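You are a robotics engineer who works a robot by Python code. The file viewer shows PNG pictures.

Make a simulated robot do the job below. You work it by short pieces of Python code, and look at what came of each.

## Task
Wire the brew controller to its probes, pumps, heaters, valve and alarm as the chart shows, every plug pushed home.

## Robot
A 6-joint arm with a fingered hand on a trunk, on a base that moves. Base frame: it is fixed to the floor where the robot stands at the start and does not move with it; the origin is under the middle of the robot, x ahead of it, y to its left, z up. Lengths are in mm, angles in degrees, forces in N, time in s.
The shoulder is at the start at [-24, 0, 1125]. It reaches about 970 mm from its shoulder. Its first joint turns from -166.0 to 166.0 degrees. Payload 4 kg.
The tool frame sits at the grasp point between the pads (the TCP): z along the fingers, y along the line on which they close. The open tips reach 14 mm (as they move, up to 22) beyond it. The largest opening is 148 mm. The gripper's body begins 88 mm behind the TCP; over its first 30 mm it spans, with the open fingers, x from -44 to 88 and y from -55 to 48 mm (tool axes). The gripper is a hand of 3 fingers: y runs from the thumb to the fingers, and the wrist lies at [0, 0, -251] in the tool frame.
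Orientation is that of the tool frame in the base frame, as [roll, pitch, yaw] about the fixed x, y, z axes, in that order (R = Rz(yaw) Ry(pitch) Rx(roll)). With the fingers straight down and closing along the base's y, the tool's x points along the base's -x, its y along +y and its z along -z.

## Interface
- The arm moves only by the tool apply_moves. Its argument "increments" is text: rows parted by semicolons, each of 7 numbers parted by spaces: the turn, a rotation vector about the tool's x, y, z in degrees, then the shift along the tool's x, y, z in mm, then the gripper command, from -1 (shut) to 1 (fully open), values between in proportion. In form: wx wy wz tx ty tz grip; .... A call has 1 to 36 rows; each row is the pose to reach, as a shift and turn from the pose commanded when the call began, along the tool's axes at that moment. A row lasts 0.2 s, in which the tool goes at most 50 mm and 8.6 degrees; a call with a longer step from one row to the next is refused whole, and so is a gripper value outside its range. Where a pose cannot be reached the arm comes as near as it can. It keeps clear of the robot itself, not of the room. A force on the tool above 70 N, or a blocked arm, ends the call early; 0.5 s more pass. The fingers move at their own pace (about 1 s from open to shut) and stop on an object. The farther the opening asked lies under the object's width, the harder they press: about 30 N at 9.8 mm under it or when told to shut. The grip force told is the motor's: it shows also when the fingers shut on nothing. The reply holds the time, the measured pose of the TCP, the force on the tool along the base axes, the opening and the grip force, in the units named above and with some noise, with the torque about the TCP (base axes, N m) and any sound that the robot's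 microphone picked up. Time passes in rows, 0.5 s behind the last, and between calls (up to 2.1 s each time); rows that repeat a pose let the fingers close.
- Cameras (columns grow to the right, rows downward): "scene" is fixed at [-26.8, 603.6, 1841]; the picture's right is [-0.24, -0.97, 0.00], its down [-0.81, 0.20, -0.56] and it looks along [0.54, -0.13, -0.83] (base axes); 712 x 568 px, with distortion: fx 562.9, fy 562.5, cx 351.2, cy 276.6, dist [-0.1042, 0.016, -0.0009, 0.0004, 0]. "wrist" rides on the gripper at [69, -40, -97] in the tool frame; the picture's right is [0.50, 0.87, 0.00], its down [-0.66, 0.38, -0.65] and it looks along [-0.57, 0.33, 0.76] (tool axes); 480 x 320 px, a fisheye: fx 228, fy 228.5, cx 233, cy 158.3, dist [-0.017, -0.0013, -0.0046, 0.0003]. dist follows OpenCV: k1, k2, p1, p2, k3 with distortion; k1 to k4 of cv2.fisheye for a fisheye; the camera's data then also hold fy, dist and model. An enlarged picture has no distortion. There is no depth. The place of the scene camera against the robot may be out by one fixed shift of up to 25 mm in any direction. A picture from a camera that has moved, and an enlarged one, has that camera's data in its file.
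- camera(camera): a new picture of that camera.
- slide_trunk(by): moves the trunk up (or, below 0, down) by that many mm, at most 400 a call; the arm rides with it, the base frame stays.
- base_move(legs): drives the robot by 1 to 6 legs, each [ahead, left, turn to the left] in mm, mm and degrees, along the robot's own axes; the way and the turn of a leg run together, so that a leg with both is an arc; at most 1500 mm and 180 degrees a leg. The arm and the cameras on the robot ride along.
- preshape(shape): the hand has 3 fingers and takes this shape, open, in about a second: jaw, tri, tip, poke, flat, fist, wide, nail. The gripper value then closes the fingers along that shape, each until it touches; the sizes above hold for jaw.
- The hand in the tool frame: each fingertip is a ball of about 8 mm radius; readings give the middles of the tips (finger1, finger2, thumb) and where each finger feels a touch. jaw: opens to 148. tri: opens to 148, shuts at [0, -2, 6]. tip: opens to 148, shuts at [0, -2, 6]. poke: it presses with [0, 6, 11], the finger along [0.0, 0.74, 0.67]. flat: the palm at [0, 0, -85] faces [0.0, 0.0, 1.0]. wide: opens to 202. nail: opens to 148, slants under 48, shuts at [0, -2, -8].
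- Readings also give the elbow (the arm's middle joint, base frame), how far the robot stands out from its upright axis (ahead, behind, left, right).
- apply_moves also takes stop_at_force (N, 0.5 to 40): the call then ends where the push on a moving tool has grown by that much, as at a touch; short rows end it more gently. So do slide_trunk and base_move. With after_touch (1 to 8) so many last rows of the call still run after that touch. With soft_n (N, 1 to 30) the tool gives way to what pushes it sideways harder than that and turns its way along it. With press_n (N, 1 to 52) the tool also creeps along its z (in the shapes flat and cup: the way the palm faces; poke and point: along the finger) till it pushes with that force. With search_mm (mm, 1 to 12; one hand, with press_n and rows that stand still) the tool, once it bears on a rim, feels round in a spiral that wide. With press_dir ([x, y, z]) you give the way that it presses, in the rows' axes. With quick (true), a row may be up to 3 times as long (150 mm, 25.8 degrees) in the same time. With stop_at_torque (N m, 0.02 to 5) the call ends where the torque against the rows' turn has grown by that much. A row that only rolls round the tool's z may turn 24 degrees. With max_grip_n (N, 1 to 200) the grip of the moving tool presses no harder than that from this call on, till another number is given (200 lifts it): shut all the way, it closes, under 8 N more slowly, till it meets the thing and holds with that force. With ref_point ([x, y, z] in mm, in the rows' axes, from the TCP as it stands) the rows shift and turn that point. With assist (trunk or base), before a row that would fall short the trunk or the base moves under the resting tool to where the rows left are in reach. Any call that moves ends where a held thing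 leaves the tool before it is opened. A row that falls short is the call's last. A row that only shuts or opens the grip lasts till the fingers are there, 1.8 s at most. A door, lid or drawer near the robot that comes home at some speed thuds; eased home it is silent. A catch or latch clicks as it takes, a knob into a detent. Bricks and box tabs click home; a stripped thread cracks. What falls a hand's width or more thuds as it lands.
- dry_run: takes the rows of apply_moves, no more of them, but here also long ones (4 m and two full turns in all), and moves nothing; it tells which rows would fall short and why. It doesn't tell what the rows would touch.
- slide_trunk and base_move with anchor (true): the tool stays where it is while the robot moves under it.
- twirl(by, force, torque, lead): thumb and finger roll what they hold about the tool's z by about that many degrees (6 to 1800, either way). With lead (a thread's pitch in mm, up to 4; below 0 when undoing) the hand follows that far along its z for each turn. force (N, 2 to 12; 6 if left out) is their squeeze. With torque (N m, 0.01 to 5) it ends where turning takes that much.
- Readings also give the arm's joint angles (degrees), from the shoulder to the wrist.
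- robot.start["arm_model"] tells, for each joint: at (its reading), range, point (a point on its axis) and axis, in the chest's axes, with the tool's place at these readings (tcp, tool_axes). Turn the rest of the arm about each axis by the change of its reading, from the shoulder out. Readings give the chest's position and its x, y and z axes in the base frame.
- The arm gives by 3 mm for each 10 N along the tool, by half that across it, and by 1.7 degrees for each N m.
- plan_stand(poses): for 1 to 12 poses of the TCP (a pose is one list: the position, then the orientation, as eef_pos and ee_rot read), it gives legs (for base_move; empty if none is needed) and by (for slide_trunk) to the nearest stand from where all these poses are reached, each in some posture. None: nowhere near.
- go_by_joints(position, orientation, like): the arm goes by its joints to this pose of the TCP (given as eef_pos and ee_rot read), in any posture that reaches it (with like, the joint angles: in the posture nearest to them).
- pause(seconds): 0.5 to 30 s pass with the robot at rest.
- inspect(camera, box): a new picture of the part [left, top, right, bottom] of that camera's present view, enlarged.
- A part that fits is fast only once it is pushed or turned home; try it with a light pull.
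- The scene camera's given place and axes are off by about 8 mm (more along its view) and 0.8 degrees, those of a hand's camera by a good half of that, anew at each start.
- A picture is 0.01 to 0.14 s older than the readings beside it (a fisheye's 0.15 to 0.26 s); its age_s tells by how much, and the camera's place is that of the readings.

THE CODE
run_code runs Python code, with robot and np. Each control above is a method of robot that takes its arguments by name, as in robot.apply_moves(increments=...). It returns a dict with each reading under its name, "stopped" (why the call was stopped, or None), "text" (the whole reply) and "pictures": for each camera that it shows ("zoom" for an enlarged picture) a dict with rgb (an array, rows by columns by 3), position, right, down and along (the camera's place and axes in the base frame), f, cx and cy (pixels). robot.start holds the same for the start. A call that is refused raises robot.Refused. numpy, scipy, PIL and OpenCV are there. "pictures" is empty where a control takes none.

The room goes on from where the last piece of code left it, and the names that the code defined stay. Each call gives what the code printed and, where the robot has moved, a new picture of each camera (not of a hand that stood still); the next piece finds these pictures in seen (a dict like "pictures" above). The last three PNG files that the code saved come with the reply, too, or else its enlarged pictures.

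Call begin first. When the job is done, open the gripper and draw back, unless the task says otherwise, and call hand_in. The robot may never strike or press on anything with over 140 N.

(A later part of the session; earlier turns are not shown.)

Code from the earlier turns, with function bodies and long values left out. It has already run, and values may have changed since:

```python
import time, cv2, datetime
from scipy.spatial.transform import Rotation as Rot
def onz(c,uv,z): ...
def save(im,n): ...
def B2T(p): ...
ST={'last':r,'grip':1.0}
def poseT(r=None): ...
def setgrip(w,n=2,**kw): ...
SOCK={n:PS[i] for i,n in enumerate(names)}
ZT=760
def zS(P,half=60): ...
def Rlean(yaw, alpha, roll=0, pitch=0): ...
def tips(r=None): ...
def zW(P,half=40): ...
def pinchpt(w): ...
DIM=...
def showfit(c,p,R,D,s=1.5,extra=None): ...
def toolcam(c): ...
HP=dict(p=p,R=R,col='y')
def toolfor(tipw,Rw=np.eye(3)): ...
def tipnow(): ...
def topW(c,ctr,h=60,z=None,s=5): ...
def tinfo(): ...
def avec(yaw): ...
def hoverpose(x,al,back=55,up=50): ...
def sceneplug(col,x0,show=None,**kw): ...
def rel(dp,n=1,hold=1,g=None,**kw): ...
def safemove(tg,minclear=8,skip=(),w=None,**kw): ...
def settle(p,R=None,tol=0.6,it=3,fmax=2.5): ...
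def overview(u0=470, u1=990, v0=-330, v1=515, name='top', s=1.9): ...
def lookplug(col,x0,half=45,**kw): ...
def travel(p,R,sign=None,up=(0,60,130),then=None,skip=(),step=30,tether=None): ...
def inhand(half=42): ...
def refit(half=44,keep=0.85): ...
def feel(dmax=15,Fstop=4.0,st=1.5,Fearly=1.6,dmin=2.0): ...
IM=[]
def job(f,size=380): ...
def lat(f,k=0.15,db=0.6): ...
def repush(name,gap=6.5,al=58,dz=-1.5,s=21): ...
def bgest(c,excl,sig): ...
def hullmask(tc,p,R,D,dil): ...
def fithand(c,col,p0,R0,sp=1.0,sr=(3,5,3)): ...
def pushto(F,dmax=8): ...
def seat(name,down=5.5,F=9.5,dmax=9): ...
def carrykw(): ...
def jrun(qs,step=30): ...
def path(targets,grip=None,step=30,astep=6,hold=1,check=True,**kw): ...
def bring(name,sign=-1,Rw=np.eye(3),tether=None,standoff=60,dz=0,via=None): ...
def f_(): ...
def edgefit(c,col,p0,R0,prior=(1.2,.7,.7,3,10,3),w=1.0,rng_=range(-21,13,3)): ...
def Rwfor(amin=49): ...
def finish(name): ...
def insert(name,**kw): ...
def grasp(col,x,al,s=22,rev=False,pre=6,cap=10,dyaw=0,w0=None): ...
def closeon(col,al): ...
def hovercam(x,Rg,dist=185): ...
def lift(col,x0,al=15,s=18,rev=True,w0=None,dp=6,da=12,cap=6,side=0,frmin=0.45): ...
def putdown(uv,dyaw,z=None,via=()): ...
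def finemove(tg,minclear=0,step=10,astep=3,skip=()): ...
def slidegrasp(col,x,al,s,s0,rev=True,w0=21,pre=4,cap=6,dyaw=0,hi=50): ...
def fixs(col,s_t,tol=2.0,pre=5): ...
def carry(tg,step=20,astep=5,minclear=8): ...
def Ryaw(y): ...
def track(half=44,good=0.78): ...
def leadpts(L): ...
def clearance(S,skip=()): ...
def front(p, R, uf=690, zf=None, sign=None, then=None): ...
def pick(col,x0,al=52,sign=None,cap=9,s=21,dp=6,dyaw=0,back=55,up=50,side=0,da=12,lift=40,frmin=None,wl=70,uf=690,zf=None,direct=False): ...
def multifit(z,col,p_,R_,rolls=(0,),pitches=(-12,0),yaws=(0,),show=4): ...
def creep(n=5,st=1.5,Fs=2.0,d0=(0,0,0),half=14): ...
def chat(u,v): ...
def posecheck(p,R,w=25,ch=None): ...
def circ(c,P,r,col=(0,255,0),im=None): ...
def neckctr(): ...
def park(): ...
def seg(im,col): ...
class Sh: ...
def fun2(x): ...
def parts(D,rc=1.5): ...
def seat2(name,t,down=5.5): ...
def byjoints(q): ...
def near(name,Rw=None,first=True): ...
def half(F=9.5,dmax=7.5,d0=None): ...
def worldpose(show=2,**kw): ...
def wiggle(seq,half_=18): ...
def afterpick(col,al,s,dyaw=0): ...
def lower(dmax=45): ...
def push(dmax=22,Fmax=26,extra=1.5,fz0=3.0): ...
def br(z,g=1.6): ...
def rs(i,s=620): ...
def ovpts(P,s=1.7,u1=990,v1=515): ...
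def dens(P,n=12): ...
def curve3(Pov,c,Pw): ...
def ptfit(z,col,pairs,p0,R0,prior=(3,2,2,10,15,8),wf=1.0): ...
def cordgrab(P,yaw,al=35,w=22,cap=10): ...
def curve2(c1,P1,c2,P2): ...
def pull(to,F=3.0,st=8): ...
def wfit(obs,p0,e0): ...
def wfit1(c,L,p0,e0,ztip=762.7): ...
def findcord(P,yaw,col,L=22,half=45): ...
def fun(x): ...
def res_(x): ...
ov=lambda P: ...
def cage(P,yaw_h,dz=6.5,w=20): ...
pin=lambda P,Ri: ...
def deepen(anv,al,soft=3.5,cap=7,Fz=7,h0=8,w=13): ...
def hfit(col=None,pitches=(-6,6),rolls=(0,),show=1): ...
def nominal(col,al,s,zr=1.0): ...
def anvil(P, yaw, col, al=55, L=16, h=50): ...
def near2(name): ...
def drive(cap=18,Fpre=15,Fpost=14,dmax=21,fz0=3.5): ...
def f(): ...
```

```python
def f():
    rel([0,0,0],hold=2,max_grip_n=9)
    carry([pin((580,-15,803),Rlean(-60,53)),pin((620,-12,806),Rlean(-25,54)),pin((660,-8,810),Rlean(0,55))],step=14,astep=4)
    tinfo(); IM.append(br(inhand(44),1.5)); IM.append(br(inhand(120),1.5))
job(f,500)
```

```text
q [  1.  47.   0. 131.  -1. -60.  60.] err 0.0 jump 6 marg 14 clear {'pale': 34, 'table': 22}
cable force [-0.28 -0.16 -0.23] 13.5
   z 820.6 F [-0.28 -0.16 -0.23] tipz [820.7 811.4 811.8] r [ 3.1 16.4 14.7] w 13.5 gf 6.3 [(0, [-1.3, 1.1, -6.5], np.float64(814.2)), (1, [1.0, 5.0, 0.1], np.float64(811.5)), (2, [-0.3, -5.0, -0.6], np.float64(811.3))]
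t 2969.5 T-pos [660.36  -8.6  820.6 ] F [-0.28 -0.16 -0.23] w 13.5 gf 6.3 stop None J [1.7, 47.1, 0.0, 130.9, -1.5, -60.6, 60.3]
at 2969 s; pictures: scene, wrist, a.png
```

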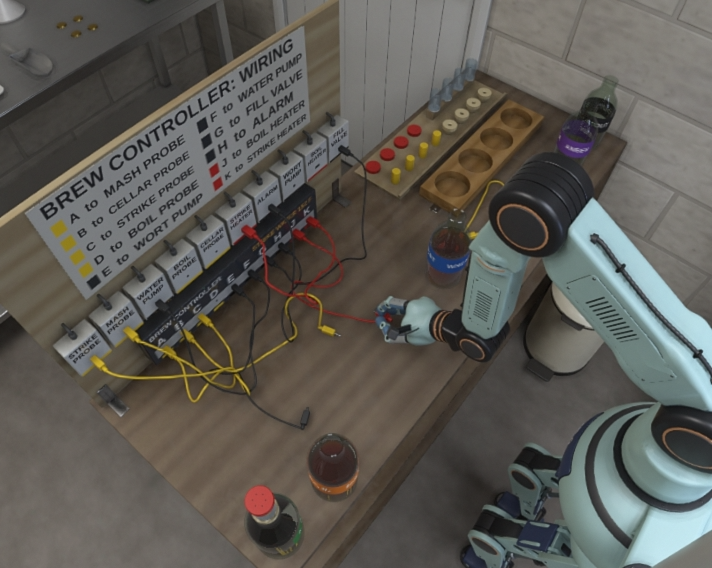

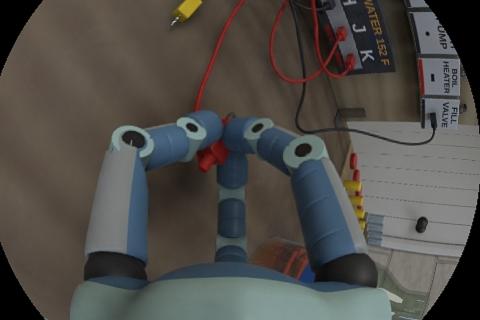

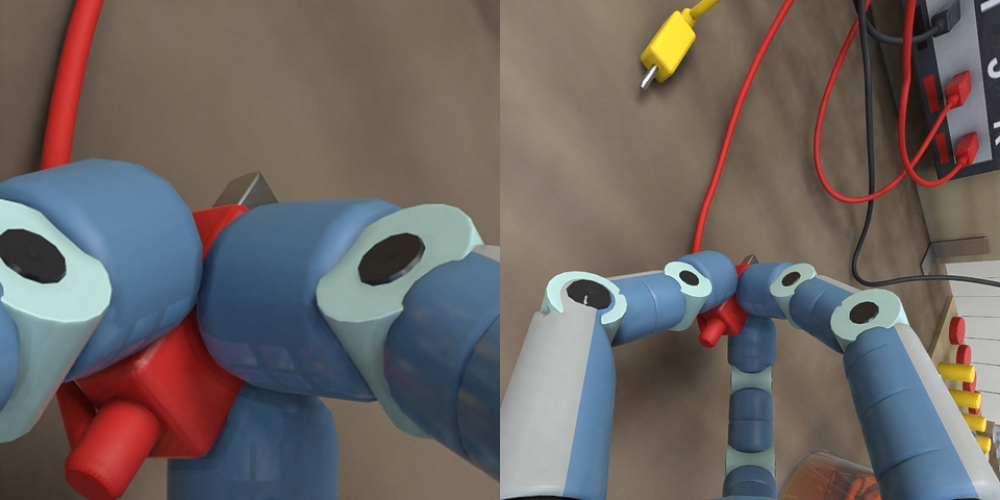

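```python
z=zS([700,0,780],60); save(br(z,1.4),'s1')
z2=inhand(44)
res=multifit(z2,'r',HP['p'],HP['R'],pitches=(6,14,22,30),rolls=(-6,6),show=4)
r=res[0]; save(showfit(toolcam(z2),r[1],r[2],DIM['r'],s=1),'s2')
```

```text
(-6, 6, 0) [-1.3 -0.2 -0.3  1.5 -5.7 -1.4] 0.711 lean 62 [[-15.1, 0.3, 12.7], [-19.3, -13.3, 0.8], [-19.3, 13.6, 5.0]]
(6, 6, 0) [-0.9 -0.8 -0.1 -1.7 -4.1 -0.2] 0.626 lean 64 [[-15.8, 2.5, 12.6], [-19.7, -12.7, 2.8], [-19.7, 14.5, 2.8]]
(6, 22, 0) [-1.3 -0.  -1.   0.9  1.   0.6] 0.535 lean 85 [[-19.4, 2.2, 14.4], [-19.4, -13.5, 4.5], [-19.6, 13.7, 3.3]]
(6, 30, 0) [-1.6  0.3 -1.1  1.6 -6.2  1.4] 0.52 lean 85 [[-19.3, 2.0, 14.2], [-19.1, -13.8, 4.6], [-19.3, 13.3, 3.0]]
at 2969 s; pictures: s1.png, s2.png
```

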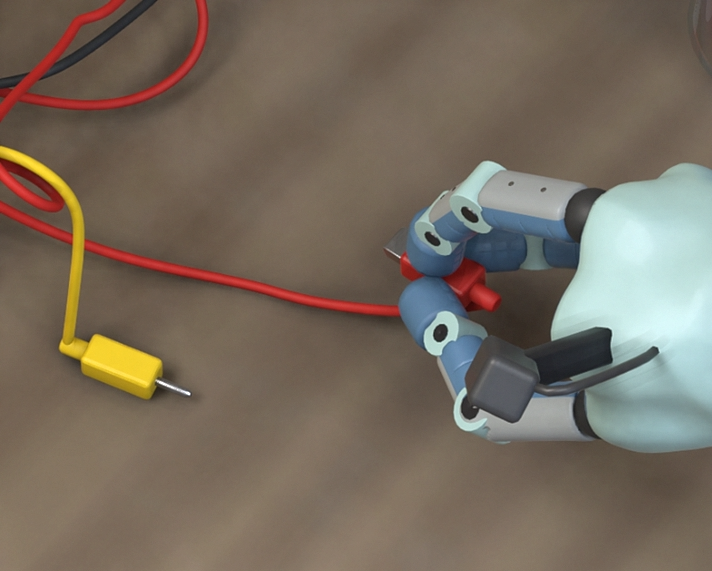

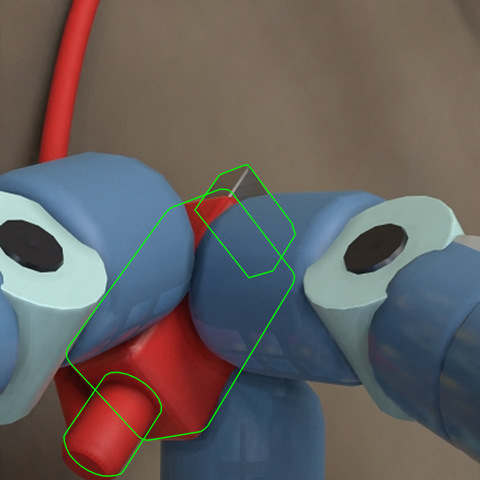

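```python
def f():
    ST['A']=anvil([748,15],0,'r',L=16); tinfo(); IM.append(br(inhand(120),1.5))
job(f,500)
```

```text
HALT cord not found
t 2971.3 T-pos [736.08 -42.98 810.1 ] F [-0.49 -0.35  0.09] w 13.6 gf 5.5 stop None J [6.1, 50.2, 0.0, 116.3, -6.9, -49.2, 62.1]
at 2971 s; pictures: scene, wrist, a.png
```

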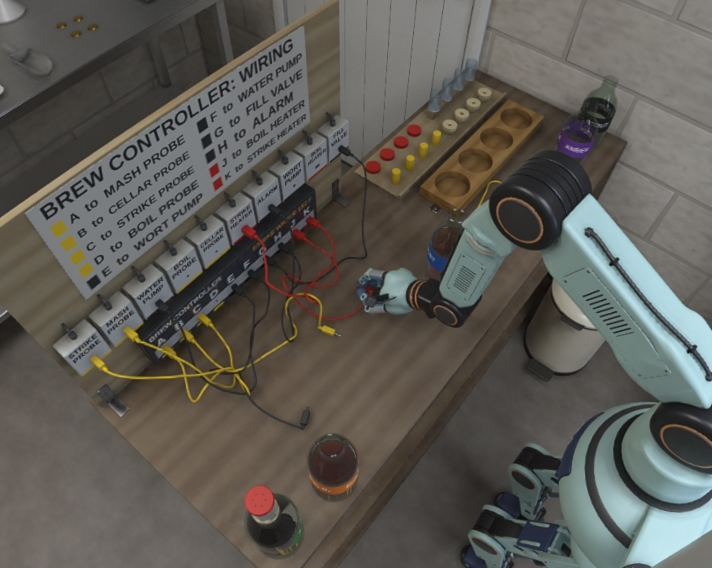

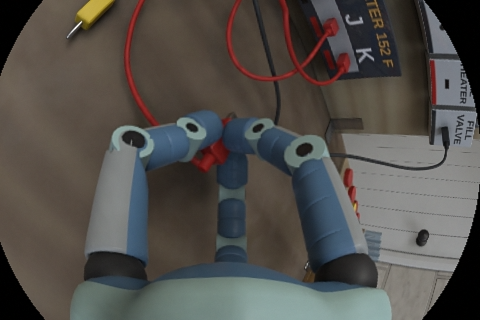

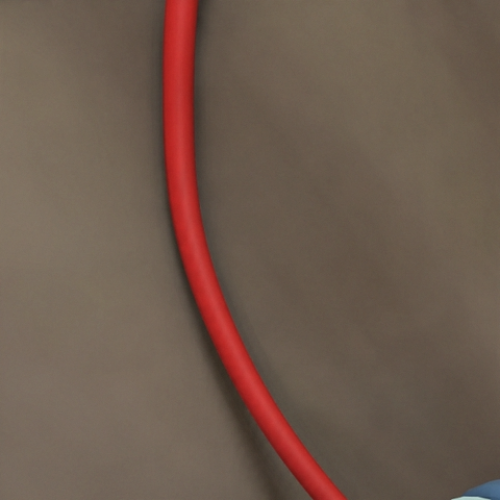

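```python
z=zW([755,10,ZT+2],70)
I=z['rgb'].astype(float)+1; m=(I[...,0]>2.2*I[...,1])
pts=[]
for y in range(5,m.shape[0],25):
    xs=np.where(m[y])[0]
    if len(xs): 
        seg_=np.split(xs,np.where(np.diff(xs)>2)[0]+1)[0]
        pts.append(onz(z,np.array([seg_.mean(),y]),ZT+2))
print(np.array(pts).round(1)); save(br(z),'s1')
```

```text
[[794.2  71.9 762. ]
 [787.1  68.4 762. ]
 [780.7  64.8 762. ]
 [774.9  61.  762. ]
 [769.5  57.2 762. ]
 [764.3  53.4 762. ]
 [759.4  49.5 762. ]
 [754.9  45.4 762. ]
 [750.5  41.2 762. ]
 [746.2  36.9 762. ]
 [742.5  32.3 762. ]
 [739.1  27.4 762. ]
 [736.2  22.1 762. ]
 [733.8  16.3 762. ]
 [731.8   9.8 762. ]
 [730.2   2.8 762. ]
 [729.2  -5.  762. ]
 [728.8 -14.  762. ]]
at 2971 s; pictures: s1.png
```

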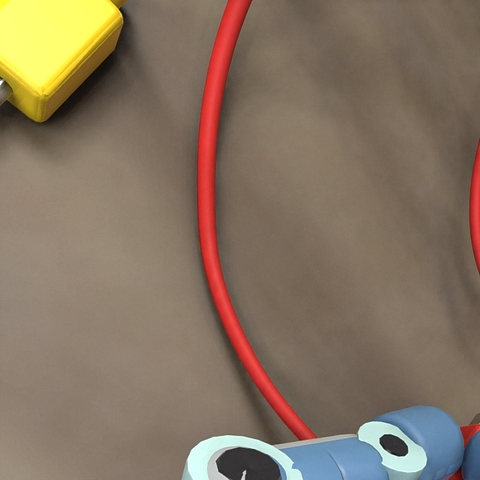

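```python
zs=zS([810,-40,770],55); zw=zW([815,-45,ZT+10],85)
def gridim(z,g=1.5,st=50):
    im=br(z,g).copy()
    for x in range(0,im.shape[1],st): cv2.putText(im,str(x),(x,10),0,0.35,(0,255,255),1); cv2.line(im,(x,0),(x,6),(0,255,255),1)
    for y in range(0,im.shape[0],st): cv2.putText(im,str(y),(0,y+4),0,0.35,(0,255,255),1)
    return im
save(gridim(zs),'s1'); save(gridim(zw),'s2')
a=topW(zs,[800,-40],110,z=ZT+2,s=3); b=topW(zw,[800,-40],110,z=ZT+2,s=3)
save(np.clip(np.hstack([a,b,(a.astype(float)+b)/2])*1.5,0,255).astype(np.uint8),'s3')
```

```text
at 2971 s; pictures: s1.png, s2.png, s3.png
```

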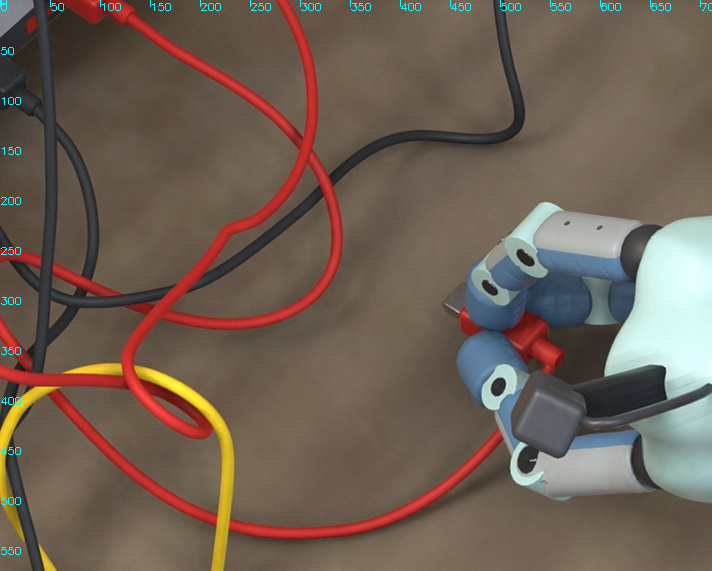

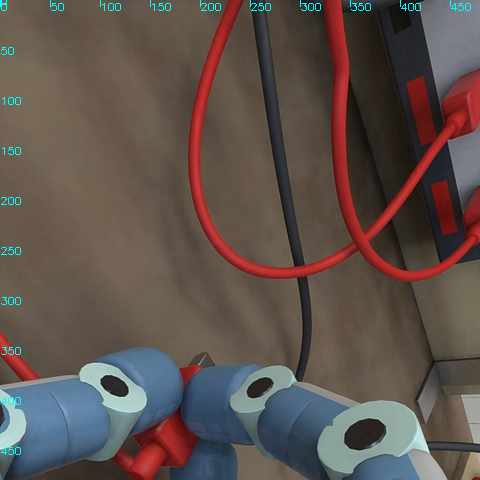

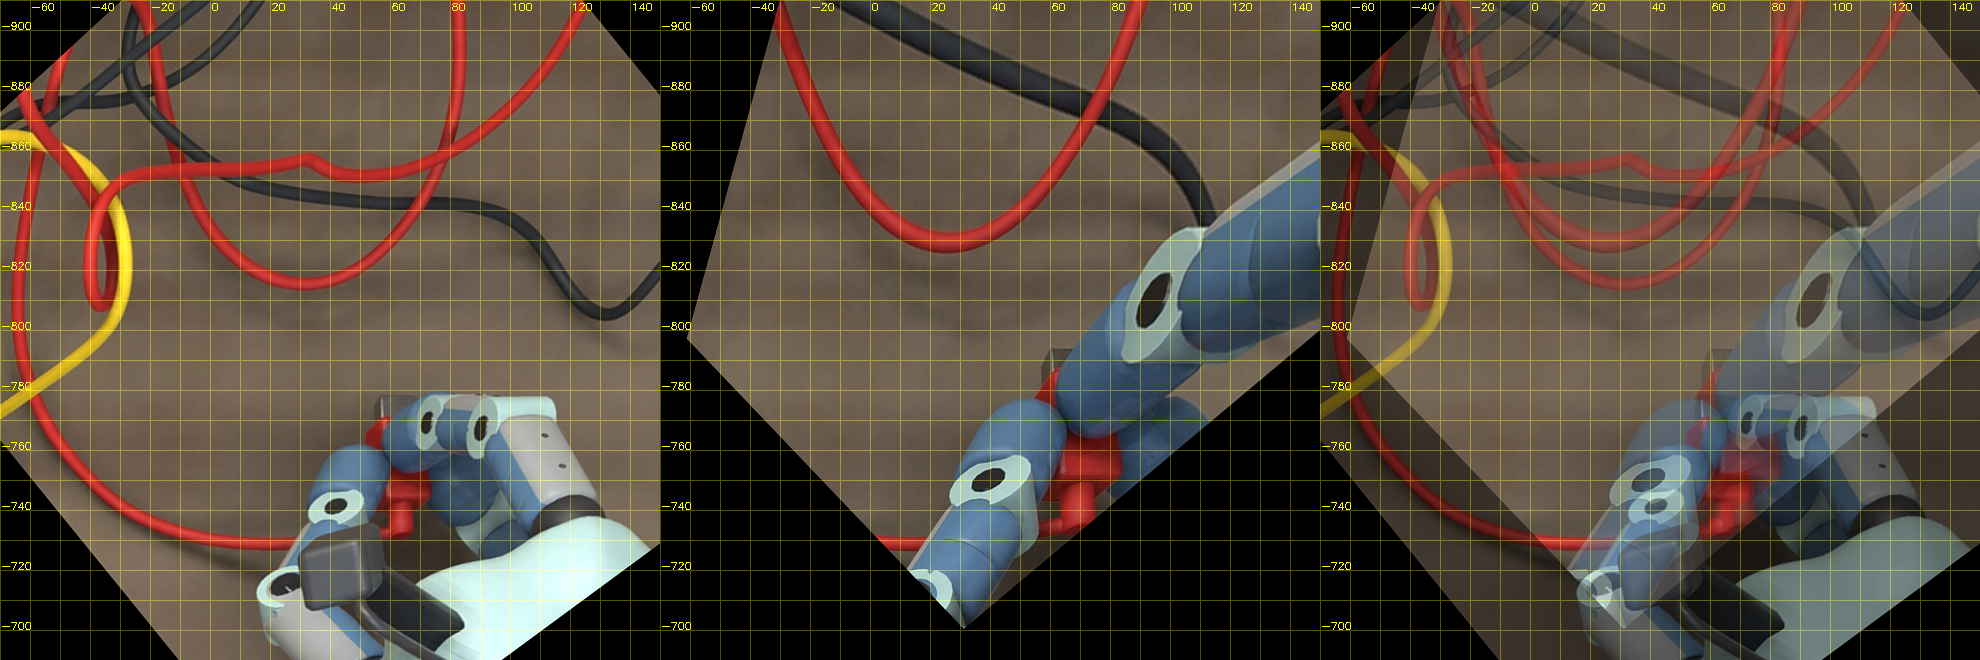

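```python
def f():
    carry([pin((660,-10,808),Rlean(0,55)),pin((640,50,808),Rlean(5,55)),pin((690,62,812),Rlean(10,55))],step=16,astep=4)
    x,fr,im=lookplug('y',np.array([728,73,-170.])); IM.append(im); ST['xa']=x; tinfo(); IM.append(br(inhand(44),1.5))
job(f,500)
```

```text
q [ -4.  47.   0. 125.  -5. -55.  59.] err 0.0 jump 2 marg 14 clear {'table': 34}
cable force [0.06 0.05 0.19] 13.6
wrist fit [ 731.88   71.32 -165.42] 0.59 0.99 108
   z 821.7 F [ 0.13 -0.15  0.3 ] tipz [821.5 813.5 812.8] r [ 2.3 16.3 14.7] w 13.6 gf 6.8 [(0, [-1.9, -0.3, -5.7], np.float64(815.8)), (1, [-1.6, 5.6, -0.7], np.float64(812.7)), (2, [0.9, -5.8, 0.2], np.float64(813.0))]
t 2980.7 T-pos [688.82  63.95 821.7 ] F [ 0.13 -0.15  0.3 ] w 13.6 gf 6.8 stop None J [-3.9, 47.0, 0.0, 125.3, -5.0, -54.7, 59.1]
at 2981 s; pictures: scene, wrist, a.png
```

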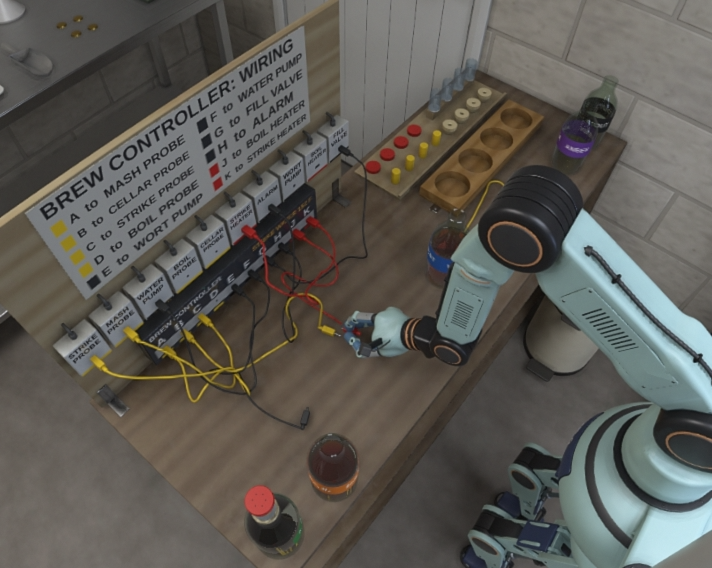

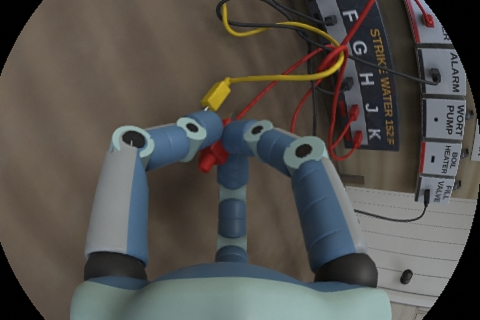

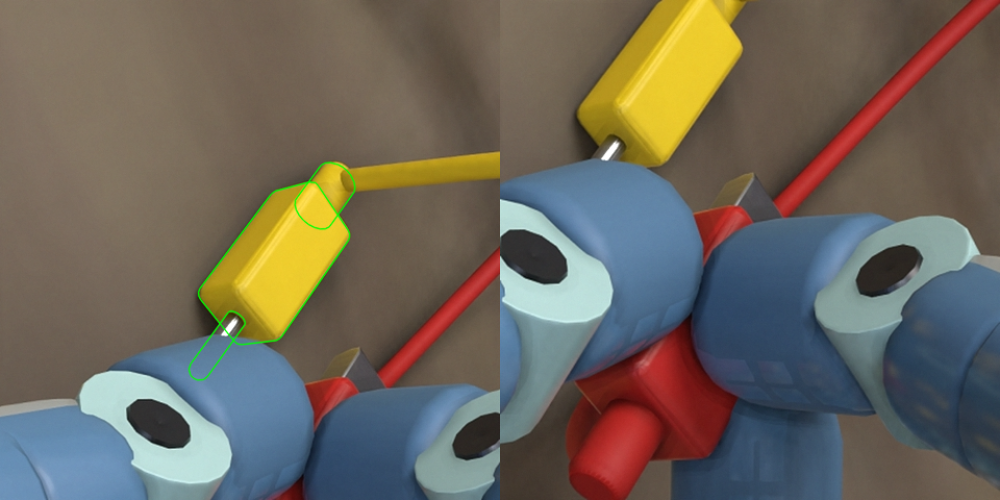

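```python
def deepen2(anv,al,zadd=7.7,soft=3.5,cap=7,Fz=7,h0=8,w=13,go=True):
    Rg=Rlean(anv[2],al); P=np.r_[anv[:2],ZT+9.3+zadd]; pp=pinchpt(w)
    if go in (True,'hover'):
        safemove([(P+[0,0,h0+8]-Rg@pp,Rg)],step=14,astep=6,minclear=3); settle(P+[0,0,h0]-Rg@pp,Rg,tol=0.8); IM.append(br(inhand(60),1.5))
        if go=='hover': return
    r=rel([0,0,-(h0-4)],n=max(1,int(h0/3)),hold=2,**({'max_grip_n':soft+1} if h0>8 else {})); tinfo()
    for k in range(8):
        r=rel([0,0,-1.6],hold=3,max_grip_n=soft); f=B2T(r['mean force'])
        if f[2]>Fz: break
    tinfo(); IM.append(br(inhand(44),1.5))
    rel([0,0,0],hold=2,max_grip_n=cap); rel([0,0,22],n=3,hold=3); tinfo()
xa=ST['xa']; ST['A']=np.r_[xa[:2]-avec(xa[2])[:2]*11,xa[2]+180]; print(ST['A'])
def f():
    deepen2(ST['A'],55,h0=11,w=16,go='hover'); tinfo()
    IM.append(br(zS([742,70,775],30),1.4))
job(f,560)
```

```text
[742.52  74.09  14.58]
   z 799.5 F [ 0.28 -0.23 -0.02] tipz [799.3 790.1 790.7] r [ 2.3 16.2 14.7] w 14.7 gf 6.1 [(0, [-2.1, 1.1, -6.8], np.float64(792.5)), (1, [-0.8, 4.9, 0.4], np.float64(790.5)), (2, [0.8, -5.6, -0.3], np.float64(790.4))]
t 2984.6 T-pos [742.18  73.55 799.5 ] F [ 0.28 -0.23 -0.02] w 14.7 gf 6.1 stop None J [-2.8, 52.1, 0.0, 113.4, -11.8, -48.0, 61.1]
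at 2985 s; pictures: scene, wrist, a.png
```

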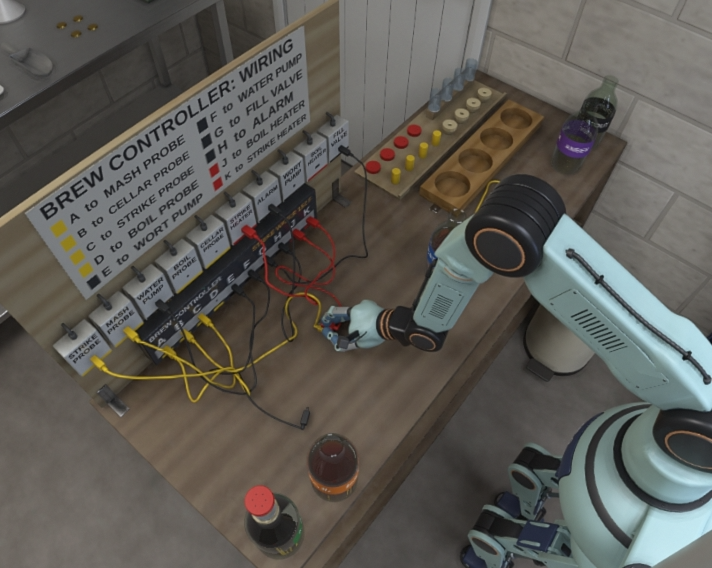

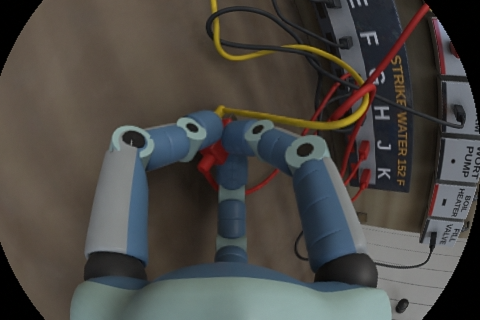

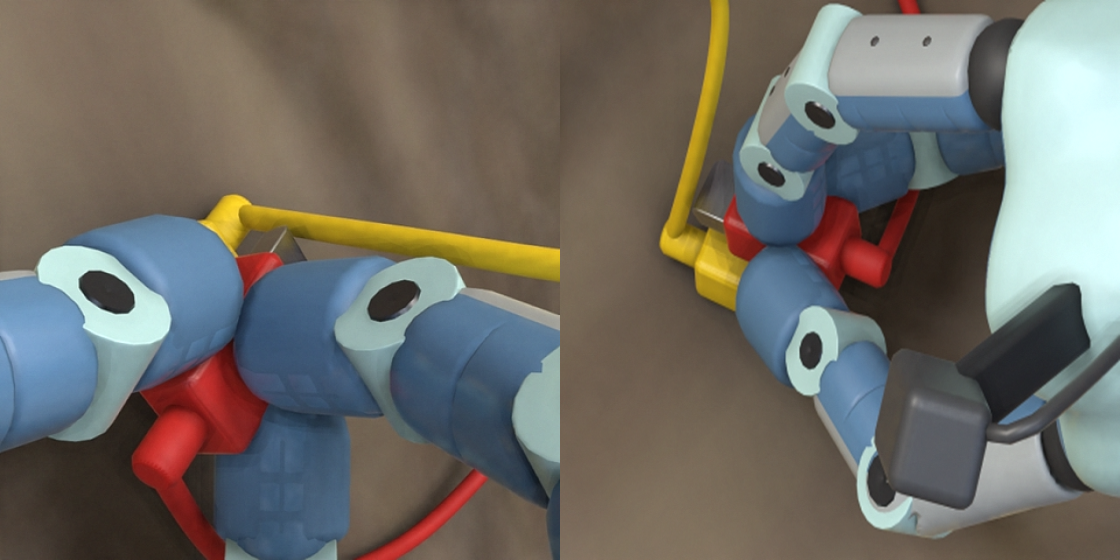

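```python
def f():
    deepen2(ST['A'],55,h0=11,w=16,cap=8.5,Fz=7,go='press')
    nominal('r',55,20); hfit(rolls=(-6,6))
job(f,500)
```

```text
z 791.6 F [ 0.26 -0.14  0.36] tipz [792.6 782.2 782.2] r [ 3.5 17.5 16. ] w 14.8 gf 2.6 [(1, [0.6, 6.6, 1.1], np.float64(783.2)), (2, [1.6, -6.6, -0.3], np.float64(781.9))]
   z 789.6 F [-0.33  0.81  7.71] tipz [790.8 781.4 780.3] r [ 4.3 16.4 15. ] w 14.4 gf 3.5 [(0, [4.5, 1.7, -6.7], np.float64(784.1)), (1, [-1.2, 6.6, -0.3], np.float64(781.1)), (2, [1.1, -5.3, 0.7], np.float64(781.0))]
   z 808.5 F [-0.51  0.01 -0.3 ] tipz [808.5 799.4 799.2] r [ 1.8 16.5 15. ] w 14.0 gf 5.6 [(0, [-0.8, -1.3, -6.3], np.float64(802.1)), (1, [-0.8, 5.1, 0.1], np.float64(799.5)), (2, [1.0, -5.9, -0.0], np.float64(799.1))]
(6, 6, 0) [-2.4 -0.2 -0.8  1.3  0.6  1.2] 0.743 lean 61 [[-16.0, 2.0, 11.9], [-18.6, -14.0, 4.5], [-17.8, 13.2, 0.8]]
(-6, 6, 0) [-2.1  0.3 -0.8  3.1  1.2  0.7] 0.734 lean 62 [[-16.4, -0.1, 12.1], [-18.7, -14.6, 1.9], [-18.3, 12.8, 3.2]]
  world yaw,pitch(+down),roll [15.5  6.3  7.3]
t 2990.6 T-pos [739.44  74.24 808.5 ] F [-0.51  0.01 -0.3 ] w 14.0 gf 5.6 stop None J [-2.7, 50.6, 0.0, 114.4, -12.0, -47.7, 61.3]
at 2991 s; pictures: scene, wrist, a.png
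```

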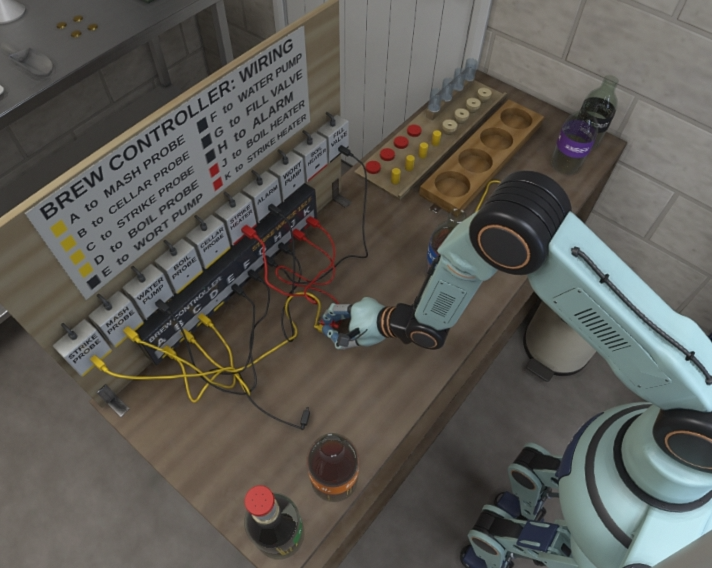

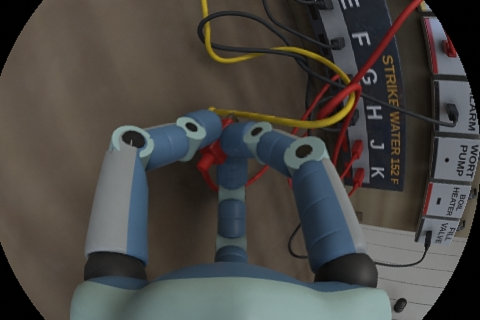

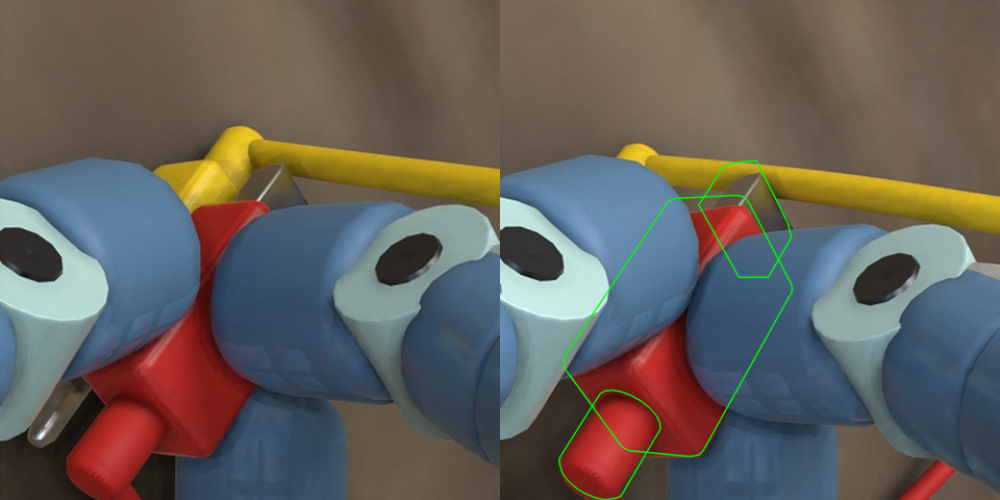

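```python
def press2(ztip,soft=3,Fz=14,cap=8.5,n=8,up=22):
    for k in range(n):
        r=rel([0,0,-1.6],hold=3,max_grip_n=soft); f=B2T(r['mean force']); tinfo()
        if f[2]>Fz or tips()[1:,2].mean()<ztip: break
    IM.append(br(inhand(44),1.5))
    rel([0,0,0],hold=3,max_grip_n=cap); tinfo(); rel([0,0,up],n=3,hold=3); tinfo()
def f():
    Rg=Rlean(ST['A'][2],55); P=np.r_[ST['A'][:2],ZT+9.3+7.7+9]; settle(P-Rg@pinchpt(16),Rg,tol=0.8)
    rel([0,0,-4],hold=3,max_grip_n=4.5); tinfo()
    press2(777.3)
    nominal('r',55,20,zr=0); hfit(rolls=(-6,6))
job(f,500)
```

```text
z 791.0 F [0.33 0.   0.04] tipz [793.1 780.9 782.1] r [ 4.6 17.4 15.9] w 15.6 gf 2.9 [(1, [-1.5, 6.6, 1.3], np.float64(782.2)), (2, [2.1, -5.9, 0.4], np.float64(782.5))]
   z 790.4 F [-0.31  0.2   1.32] tipz [792.5 781.  781.5] r [ 4.6 16.7 15.9] w 15.7 gf 2.9 [(0, [-0.9, -0.0, -8.2], np.float64(784.3)), (1, [-1.4, 6.1, 0.2], np.float64(781.2)), (2, [2.9, -6.1, -0.2], np.float64(781.2))]
   z 789.6 F [0.12 0.47 4.7 ] tipz [791.7 781.7 780.6] r [ 4.6 16.3 14.9] w 15.3 gf 2.6 [(0, [3.0, 1.1, -8.4], np.float64(783.3)), (1, [-1.5, 5.6, -1.4], np.float64(780.3)), (2, [0.4, -6.4, 0.0], np.float64(780.6))]
   z 789.1 F [-1.06  0.34  7.06] tipz [790.2 781.2 780.1] r [ 4.  16.3 14.9] w 15.2 gf 2.8 [(0, [3.8, 1.2, -6.4], np.float64(783.8)), (1, [-0.5, 6.1, -1.9], np.float64(779.3)), (2, [0.7, -5.7, 0.7], np.float64(780.8))]
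   z 789.0 F [-0.91 -0.09  9.76] tipz [791.  781.1 780. ] r [ 5.4 16.3 14.9] w 15.2 gf 3.3 [(0, [4.8, 1.8, -6.5], np.float64(784.5)), (1, [-0.7, 6.7, -1.0], np.float64(780.1)), (2, [0.8, -5.5, -0.4], np.float64(779.6))]
   z 788.0 F [-1.16 -0.22 11.69] tipz [790.1 780.1 779. ] r [ 5.5 16.3 14.9] w 15.5 gf 3.1 [(0, [5.5, -0.0, -6.6], np.float64(783.5)), (1, [-1.2, 6.9, -1.0], np.float64(779.1)), (2, [1.2, -6.2, -0.2], np.float64(778.8))]
   z 787.6 F [-3.12 -0.79 12.98] tipz [790.9 779.5 778.6] r [ 8.2 17.  14.9] w 14.3 gf 2.7 [(0, [3.3, 1.9, -6.1], np.float64(784.8)), (1, [-1.0, 6.7, 0.1], np.float64(779.6)), (2, [-0.1, -6.0, 0.2], np.float64(778.8))]
   z 786.1 F [-2.27 -0.82 13.67] tipz [790.  778.9 776.2] r [ 8.6 17.  16.2] w 14.3 gf 3.5 [(0, [3.6, 1.0, -6.7], np.float64(783.3)), (1, [-0.9, 6.4, 0.2], np.float64(779.1)), (2, [2.6, -5.4, 1.4], np.float64(777.6))]
   z 785.5 F [-3.27 -1.12 15.28] tipz [789.1 779.1 775.6] r [ 8.8 16.5 16.2] w 14.4 gf 3.2 [(0, [6.0, 1.4, -5.2], np.float64(783.9)), (1, [-1.7, 5.7, -0.5], np.float64(778.6)), (2, [2.5, -6.2, 0.3], np.float64(775.9))]
   z 785.6 F [-2.56 -1.01 14.72] tipz [789.2 777.7 776.2] r [ 8.8 15.5 14.9] w 13.9 gf 8.0 [(0, [5.3, 0.7, -5.2], np.float64(783.9)), (1, [-1.4, 5.4, 0.5], np.float64(778.2)), (2, [0.9, -4.9, 0.4], np.float64(776.5))]
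   z 800.4 F [-0.06 -0.07 -0.28] tipz [801.8 791.6 791. ] r [ 5.5 16.4 14.9] w 13.0 gf 6.6 [(0, [-1.7, -1.1, -5.3], np.float64(796.5)), (1, [-1.7, 5.9, 0.1], np.float64(791.7)), (2, [1.1, -5.1, 0.7], np.float64(791.7))]
(-6, 6, 0) [-0.7 -0.5  0.1  2.5  2.   1.6] 0.714 lean 63 [[-13.6, 0.7, 12.2], [-19.6, -14.1, 0.3], [-19.2, 13.4, 1.2]]
(6, 6, 0) [-1.2 -0.1  1.  -0.   3.4  0.5] 0.701 lean 64 [[-13.2, 2.2, 11.4], [-18.8, -14.4, 2.0], [-18.7, 12.9, -1.7]]
  world yaw,pitch(+down),roll [15.8  8.3 -3. ]
t 3003.2 T-pos [742.26  74.98 800.4 ] F [-0.06 -0.07 -0.28] w 13.0 gf 6.6 stop None J [-2.8, 51.9, 0.0, 113.1, -12.2, -47.5, 61.9]
at 3003 s; pictures: scene, wrist, a.png
```

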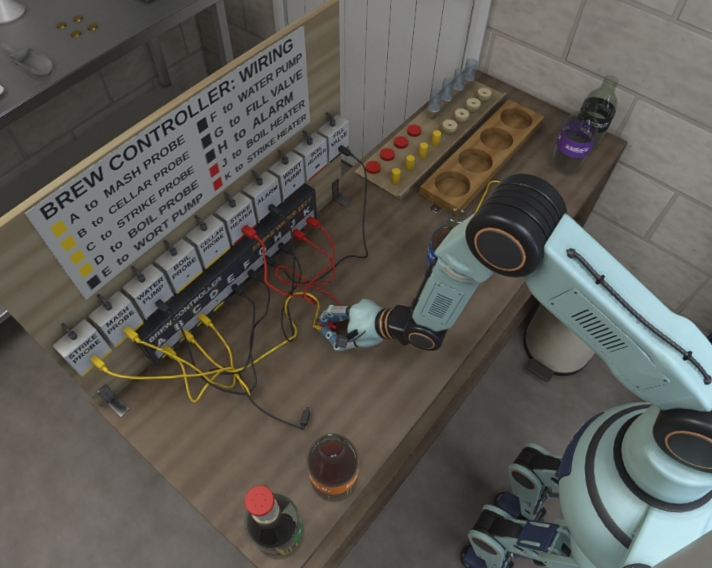

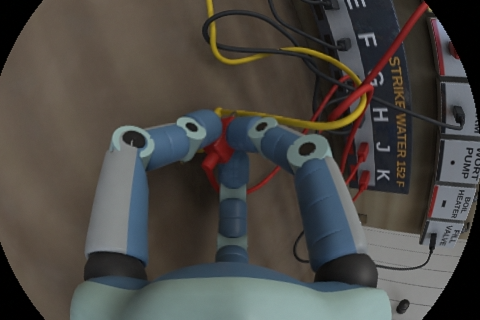

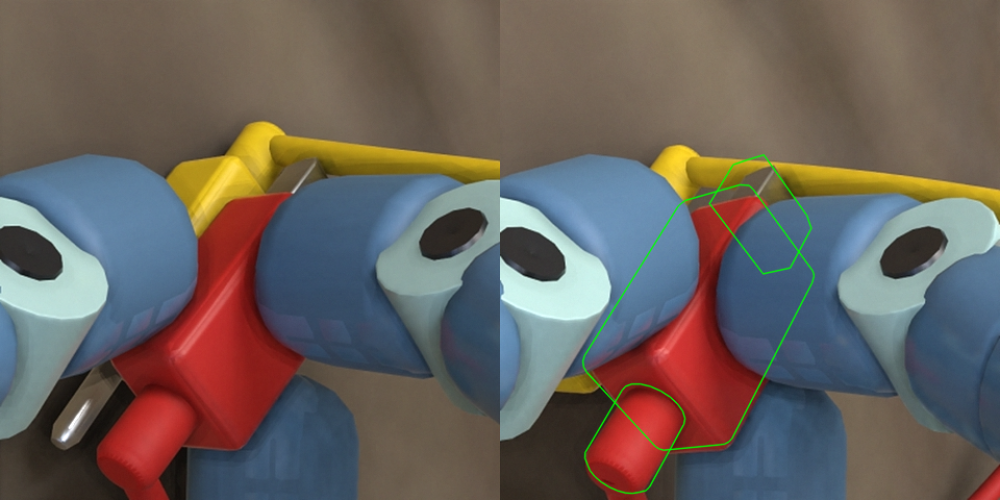

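```python
def f():
    carry([pin((720,60,812),Rlean(10,57)),pin((715,-20,825),Rlean(0,58)),pin((740,-80,850),Rlean(0,60))],step=14,astep=4)
    tinfo(); hfit(pitches=(-5,0,5),rolls=(-4,4)); ST['z']=inhand(44); save(gridim(ST['z'],1.5),'s1')
job(f,500)
```

```text
q [ 11.  45.   0. 119. -13. -52.  64.] err 0.2 jump 3 marg 24 clear {'table': 30}
cable force [ 0.11 -0.08 -0.19] 12.6
   z 860.8 F [ 0.11 -0.08 -0.19] tipz [862.8 852.1 851.4] r [ 4.9 16.4 14.9] w 12.6 gf 6.3 [(0, [-1.2, -0.1, -6.8], np.float64(856.0)), (1, [0.9, 6.4, 0.4], np.float64(852.6)), (2, [-0.1, -3.9, 0.5], np.float64(851.9))]
(-4, 5, 0) [ 0.6 -1.1 -0.9  1.1 -4.1 -2.4] 0.737 lean 64 [[-15.5, 1.2, 13.2], [-19.7, -12.9, 0.5], [-20.3, 14.5, 2.8]]
(-4, -5, 0) [ 0.5 -1.  -0.8  1.2  5.9 -1.8] 0.732 lean 64 [[-15.3, 1.2, 13.0], [-19.5, -13.0, 0.4], [-20.2, 14.4, 2.6]]
  world yaw,pitch(+down),roll [-0.8  3.7 -6.5]
t 3011.6 T-pos [740.79 -80.95 860.8 ] F [ 0.11 -0.08 -0.19] w 12.6 gf 6.3 stop None J [11.2, 45.2, 0.0, 118.9, -12.7, -52.0, 64.0]
at 3012 s; pictures: scene, wrist, s1.png, a.png
```

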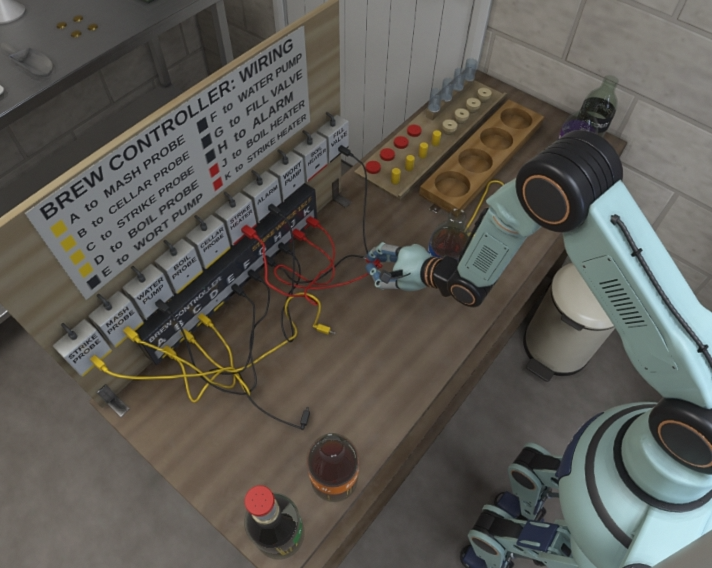

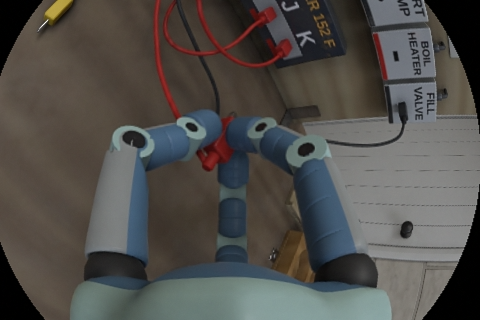

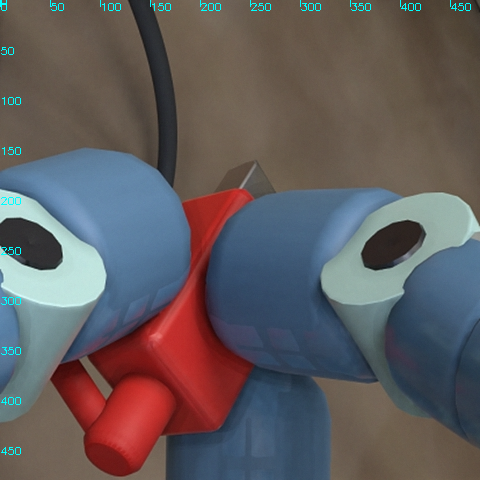

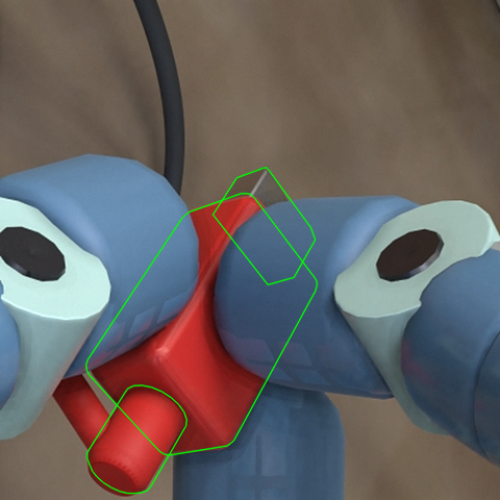

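```python
z=ST['z']
pairs=[((-27.7,7.7,5.7),(154,335)),((-27.7,7.7,-5.7),(88,357)),((-27.7,-7.7,5.7),(220,430)),((-0.3,7.7,5.7),(243,188)),((-0.3,7.7,-5.7),(183,203)),((9,6,2.25),(256,161))]
p,R=ptfit(z,'r',pairs,HP['p'],HP['R'])
print(Rot.from_matrix(poseT()[1]@R).as_euler('ZYX',degrees=True).round(1))
save(showfit(toolcam(z),p,R,DIM['r'],s=1),'s2'); ST['pf']=(p,R)
```

```text
ptfit [-0.8  0.1  1.3  3.5  2.7 -1.4] [-0.4  0.2 -1.8 -1.4  1.6  0.6  0.7 -0.6 -1.4  0.8  0.6 -0.4 -0.3  0.1  0.6  0.3  0.2 -0.2  1.3] lean 66 [[-15.2, 1.9, 12.1], [-18.5, -13.1, 0.2], [-19.9, 14.4, 0.7]]
[-2.4  6.2 -3.1]
at 3012 s; pictures: s2.png
```

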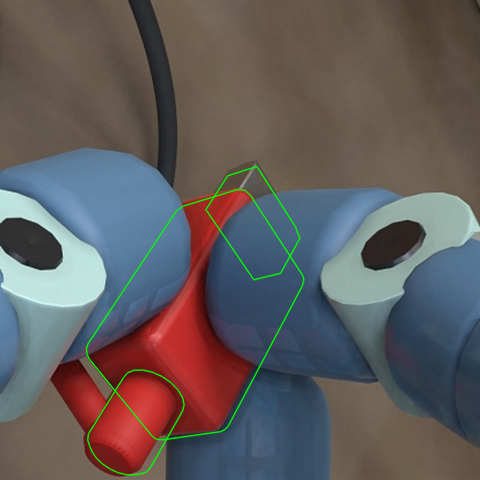

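```python
p,R=ST['pf']; Rm=Rot.from_matrix(np.array([R,HP['R']])).mean().as_matrix(); HP.update(p=(p+HP['p'])/2,R=Rm)
def f():
    S=SOCK['BOIL HEATER']
    carry([toolfor([790,-110,915]),toolfor([840,-132,965]),toolfor(S-[50,0,-3])],step=14,astep=4); tinfo()
    IM.append(track()); IM.append(br(zW(S-[10,0,0],70),1.4))
job(f,500)
```

```text
q [ 16.  41.   0.  96. -35. -34.  89.] err 0.2 jump 3 marg 28 clear {'wheat': 22}
cable force [-0.19  0.51 -0.07] 12.8
   z 980.5 F [-0.19  0.51 -0.07] tipz [983.1 970.8 972.2] r [ 4.9 16.4 14.9] w 12.8 gf 6.0 [(0, [-0.0, 0.7, -6.9], np.float64(976.2)), (1, [-0.6, 6.1, 1.0], np.float64(971.8)), (2, [-0.3, -5.3, -0.4], np.float64(971.8))]
track [ 0.7  0.2 -0.4 -0.2  1.4 -0.8] 0.68 0.81 taken lean 66
t 3021.1 T-pos [ 865.46 -134.53  980.5 ] F [ 0.41 -0.21 -0.04] w 12.0 gf 5.8 stop None J [16.4, 41.4, 0.0, 96.0, -34.2, -34.4, 88.0]
at 3021 s; pictures: scene, wrist, a.png
```

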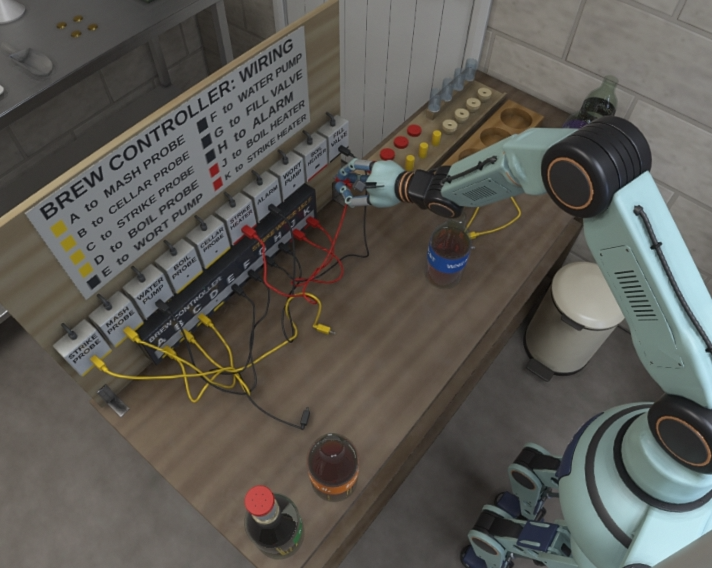

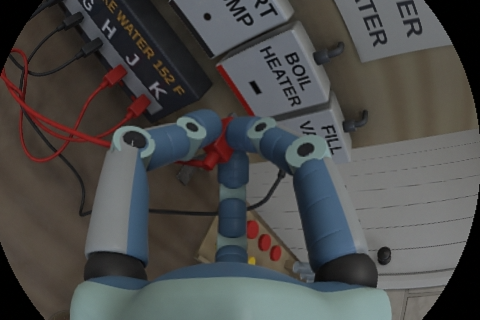

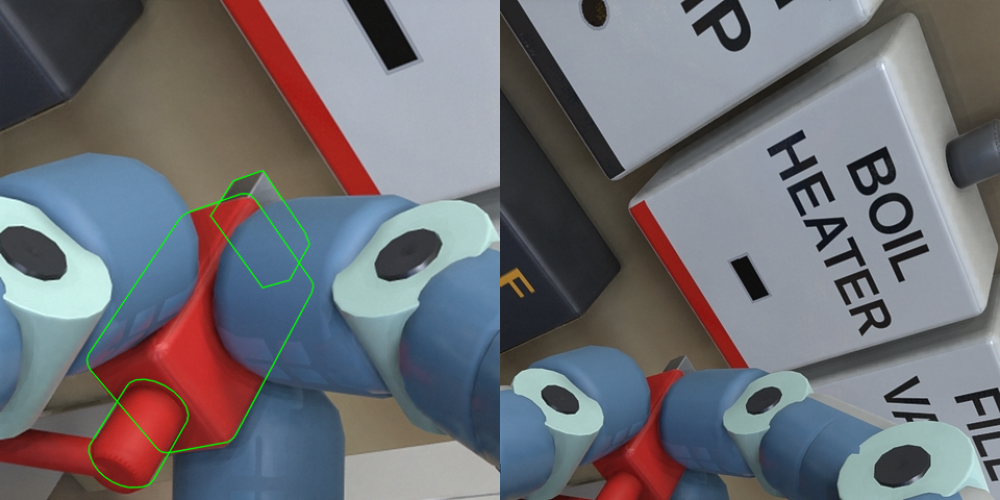

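```python
def f():
    near2('BOIL HEATER'); print(ST['H'],tipnow())
job(f,560)
```

```text
track [ 0.   0.1 -0.  -0.1  1.9 -0.9] 0.69 0.66 kept lean 68
lean in hand 66, nose up 0
J [ 16.   46.3   0.   86.4 -38.7 -31.8  93.2]
track [-0.1 -0.1  0.  -0.5 -2.7  0.7] 0.75 0.74 kept lean 64
hole [ 949.   -138.14  963.39] size [12.62  6.  ] tip [ 936.44 -136.99  967.29] tip-hole [-12.56   1.15   3.89]
hole [ 949.   -138.48  962.15] size [11.75  6.75] tip [ 941.47 -139.3   962.89] tip-hole [-7.53 -0.82  0.74]
hole [ 949.   -136.83  963.47] size [9.25 6.  ] tip [ 945.11 -138.8   962.59] tip-hole [-3.89 -1.97 -0.89]
   z 973.0 F [ 0.18 -0.08 -0.32] tipz [974.7 963.3 964.7] r [ 3.7 16.4 15.6] w 12.1 gf 5.7 [(0, [0.3, 1.1, -5.2], np.float64(969.5)), (1, [0.7, 6.6, -0.4], np.float64(962.9)), (2, [-1.3, -5.3, -0.1], np.float64(964.6))]
[ 0.2 -0.1 -0.1]
[ 949.   -136.83  963.47] [ 945.11 -138.8   962.59]
t 3027.4 T-pos [ 913.84 -138.11  973.  ] F [ 0.18 -0.08 -0.32] w 12.1 gf 5.7 stop None J [15.9, 47.7, 0.0, 84.1, -39.4, -31.1, 94.1]
at 3027 s; pictures: scene, wrist, a.png
```

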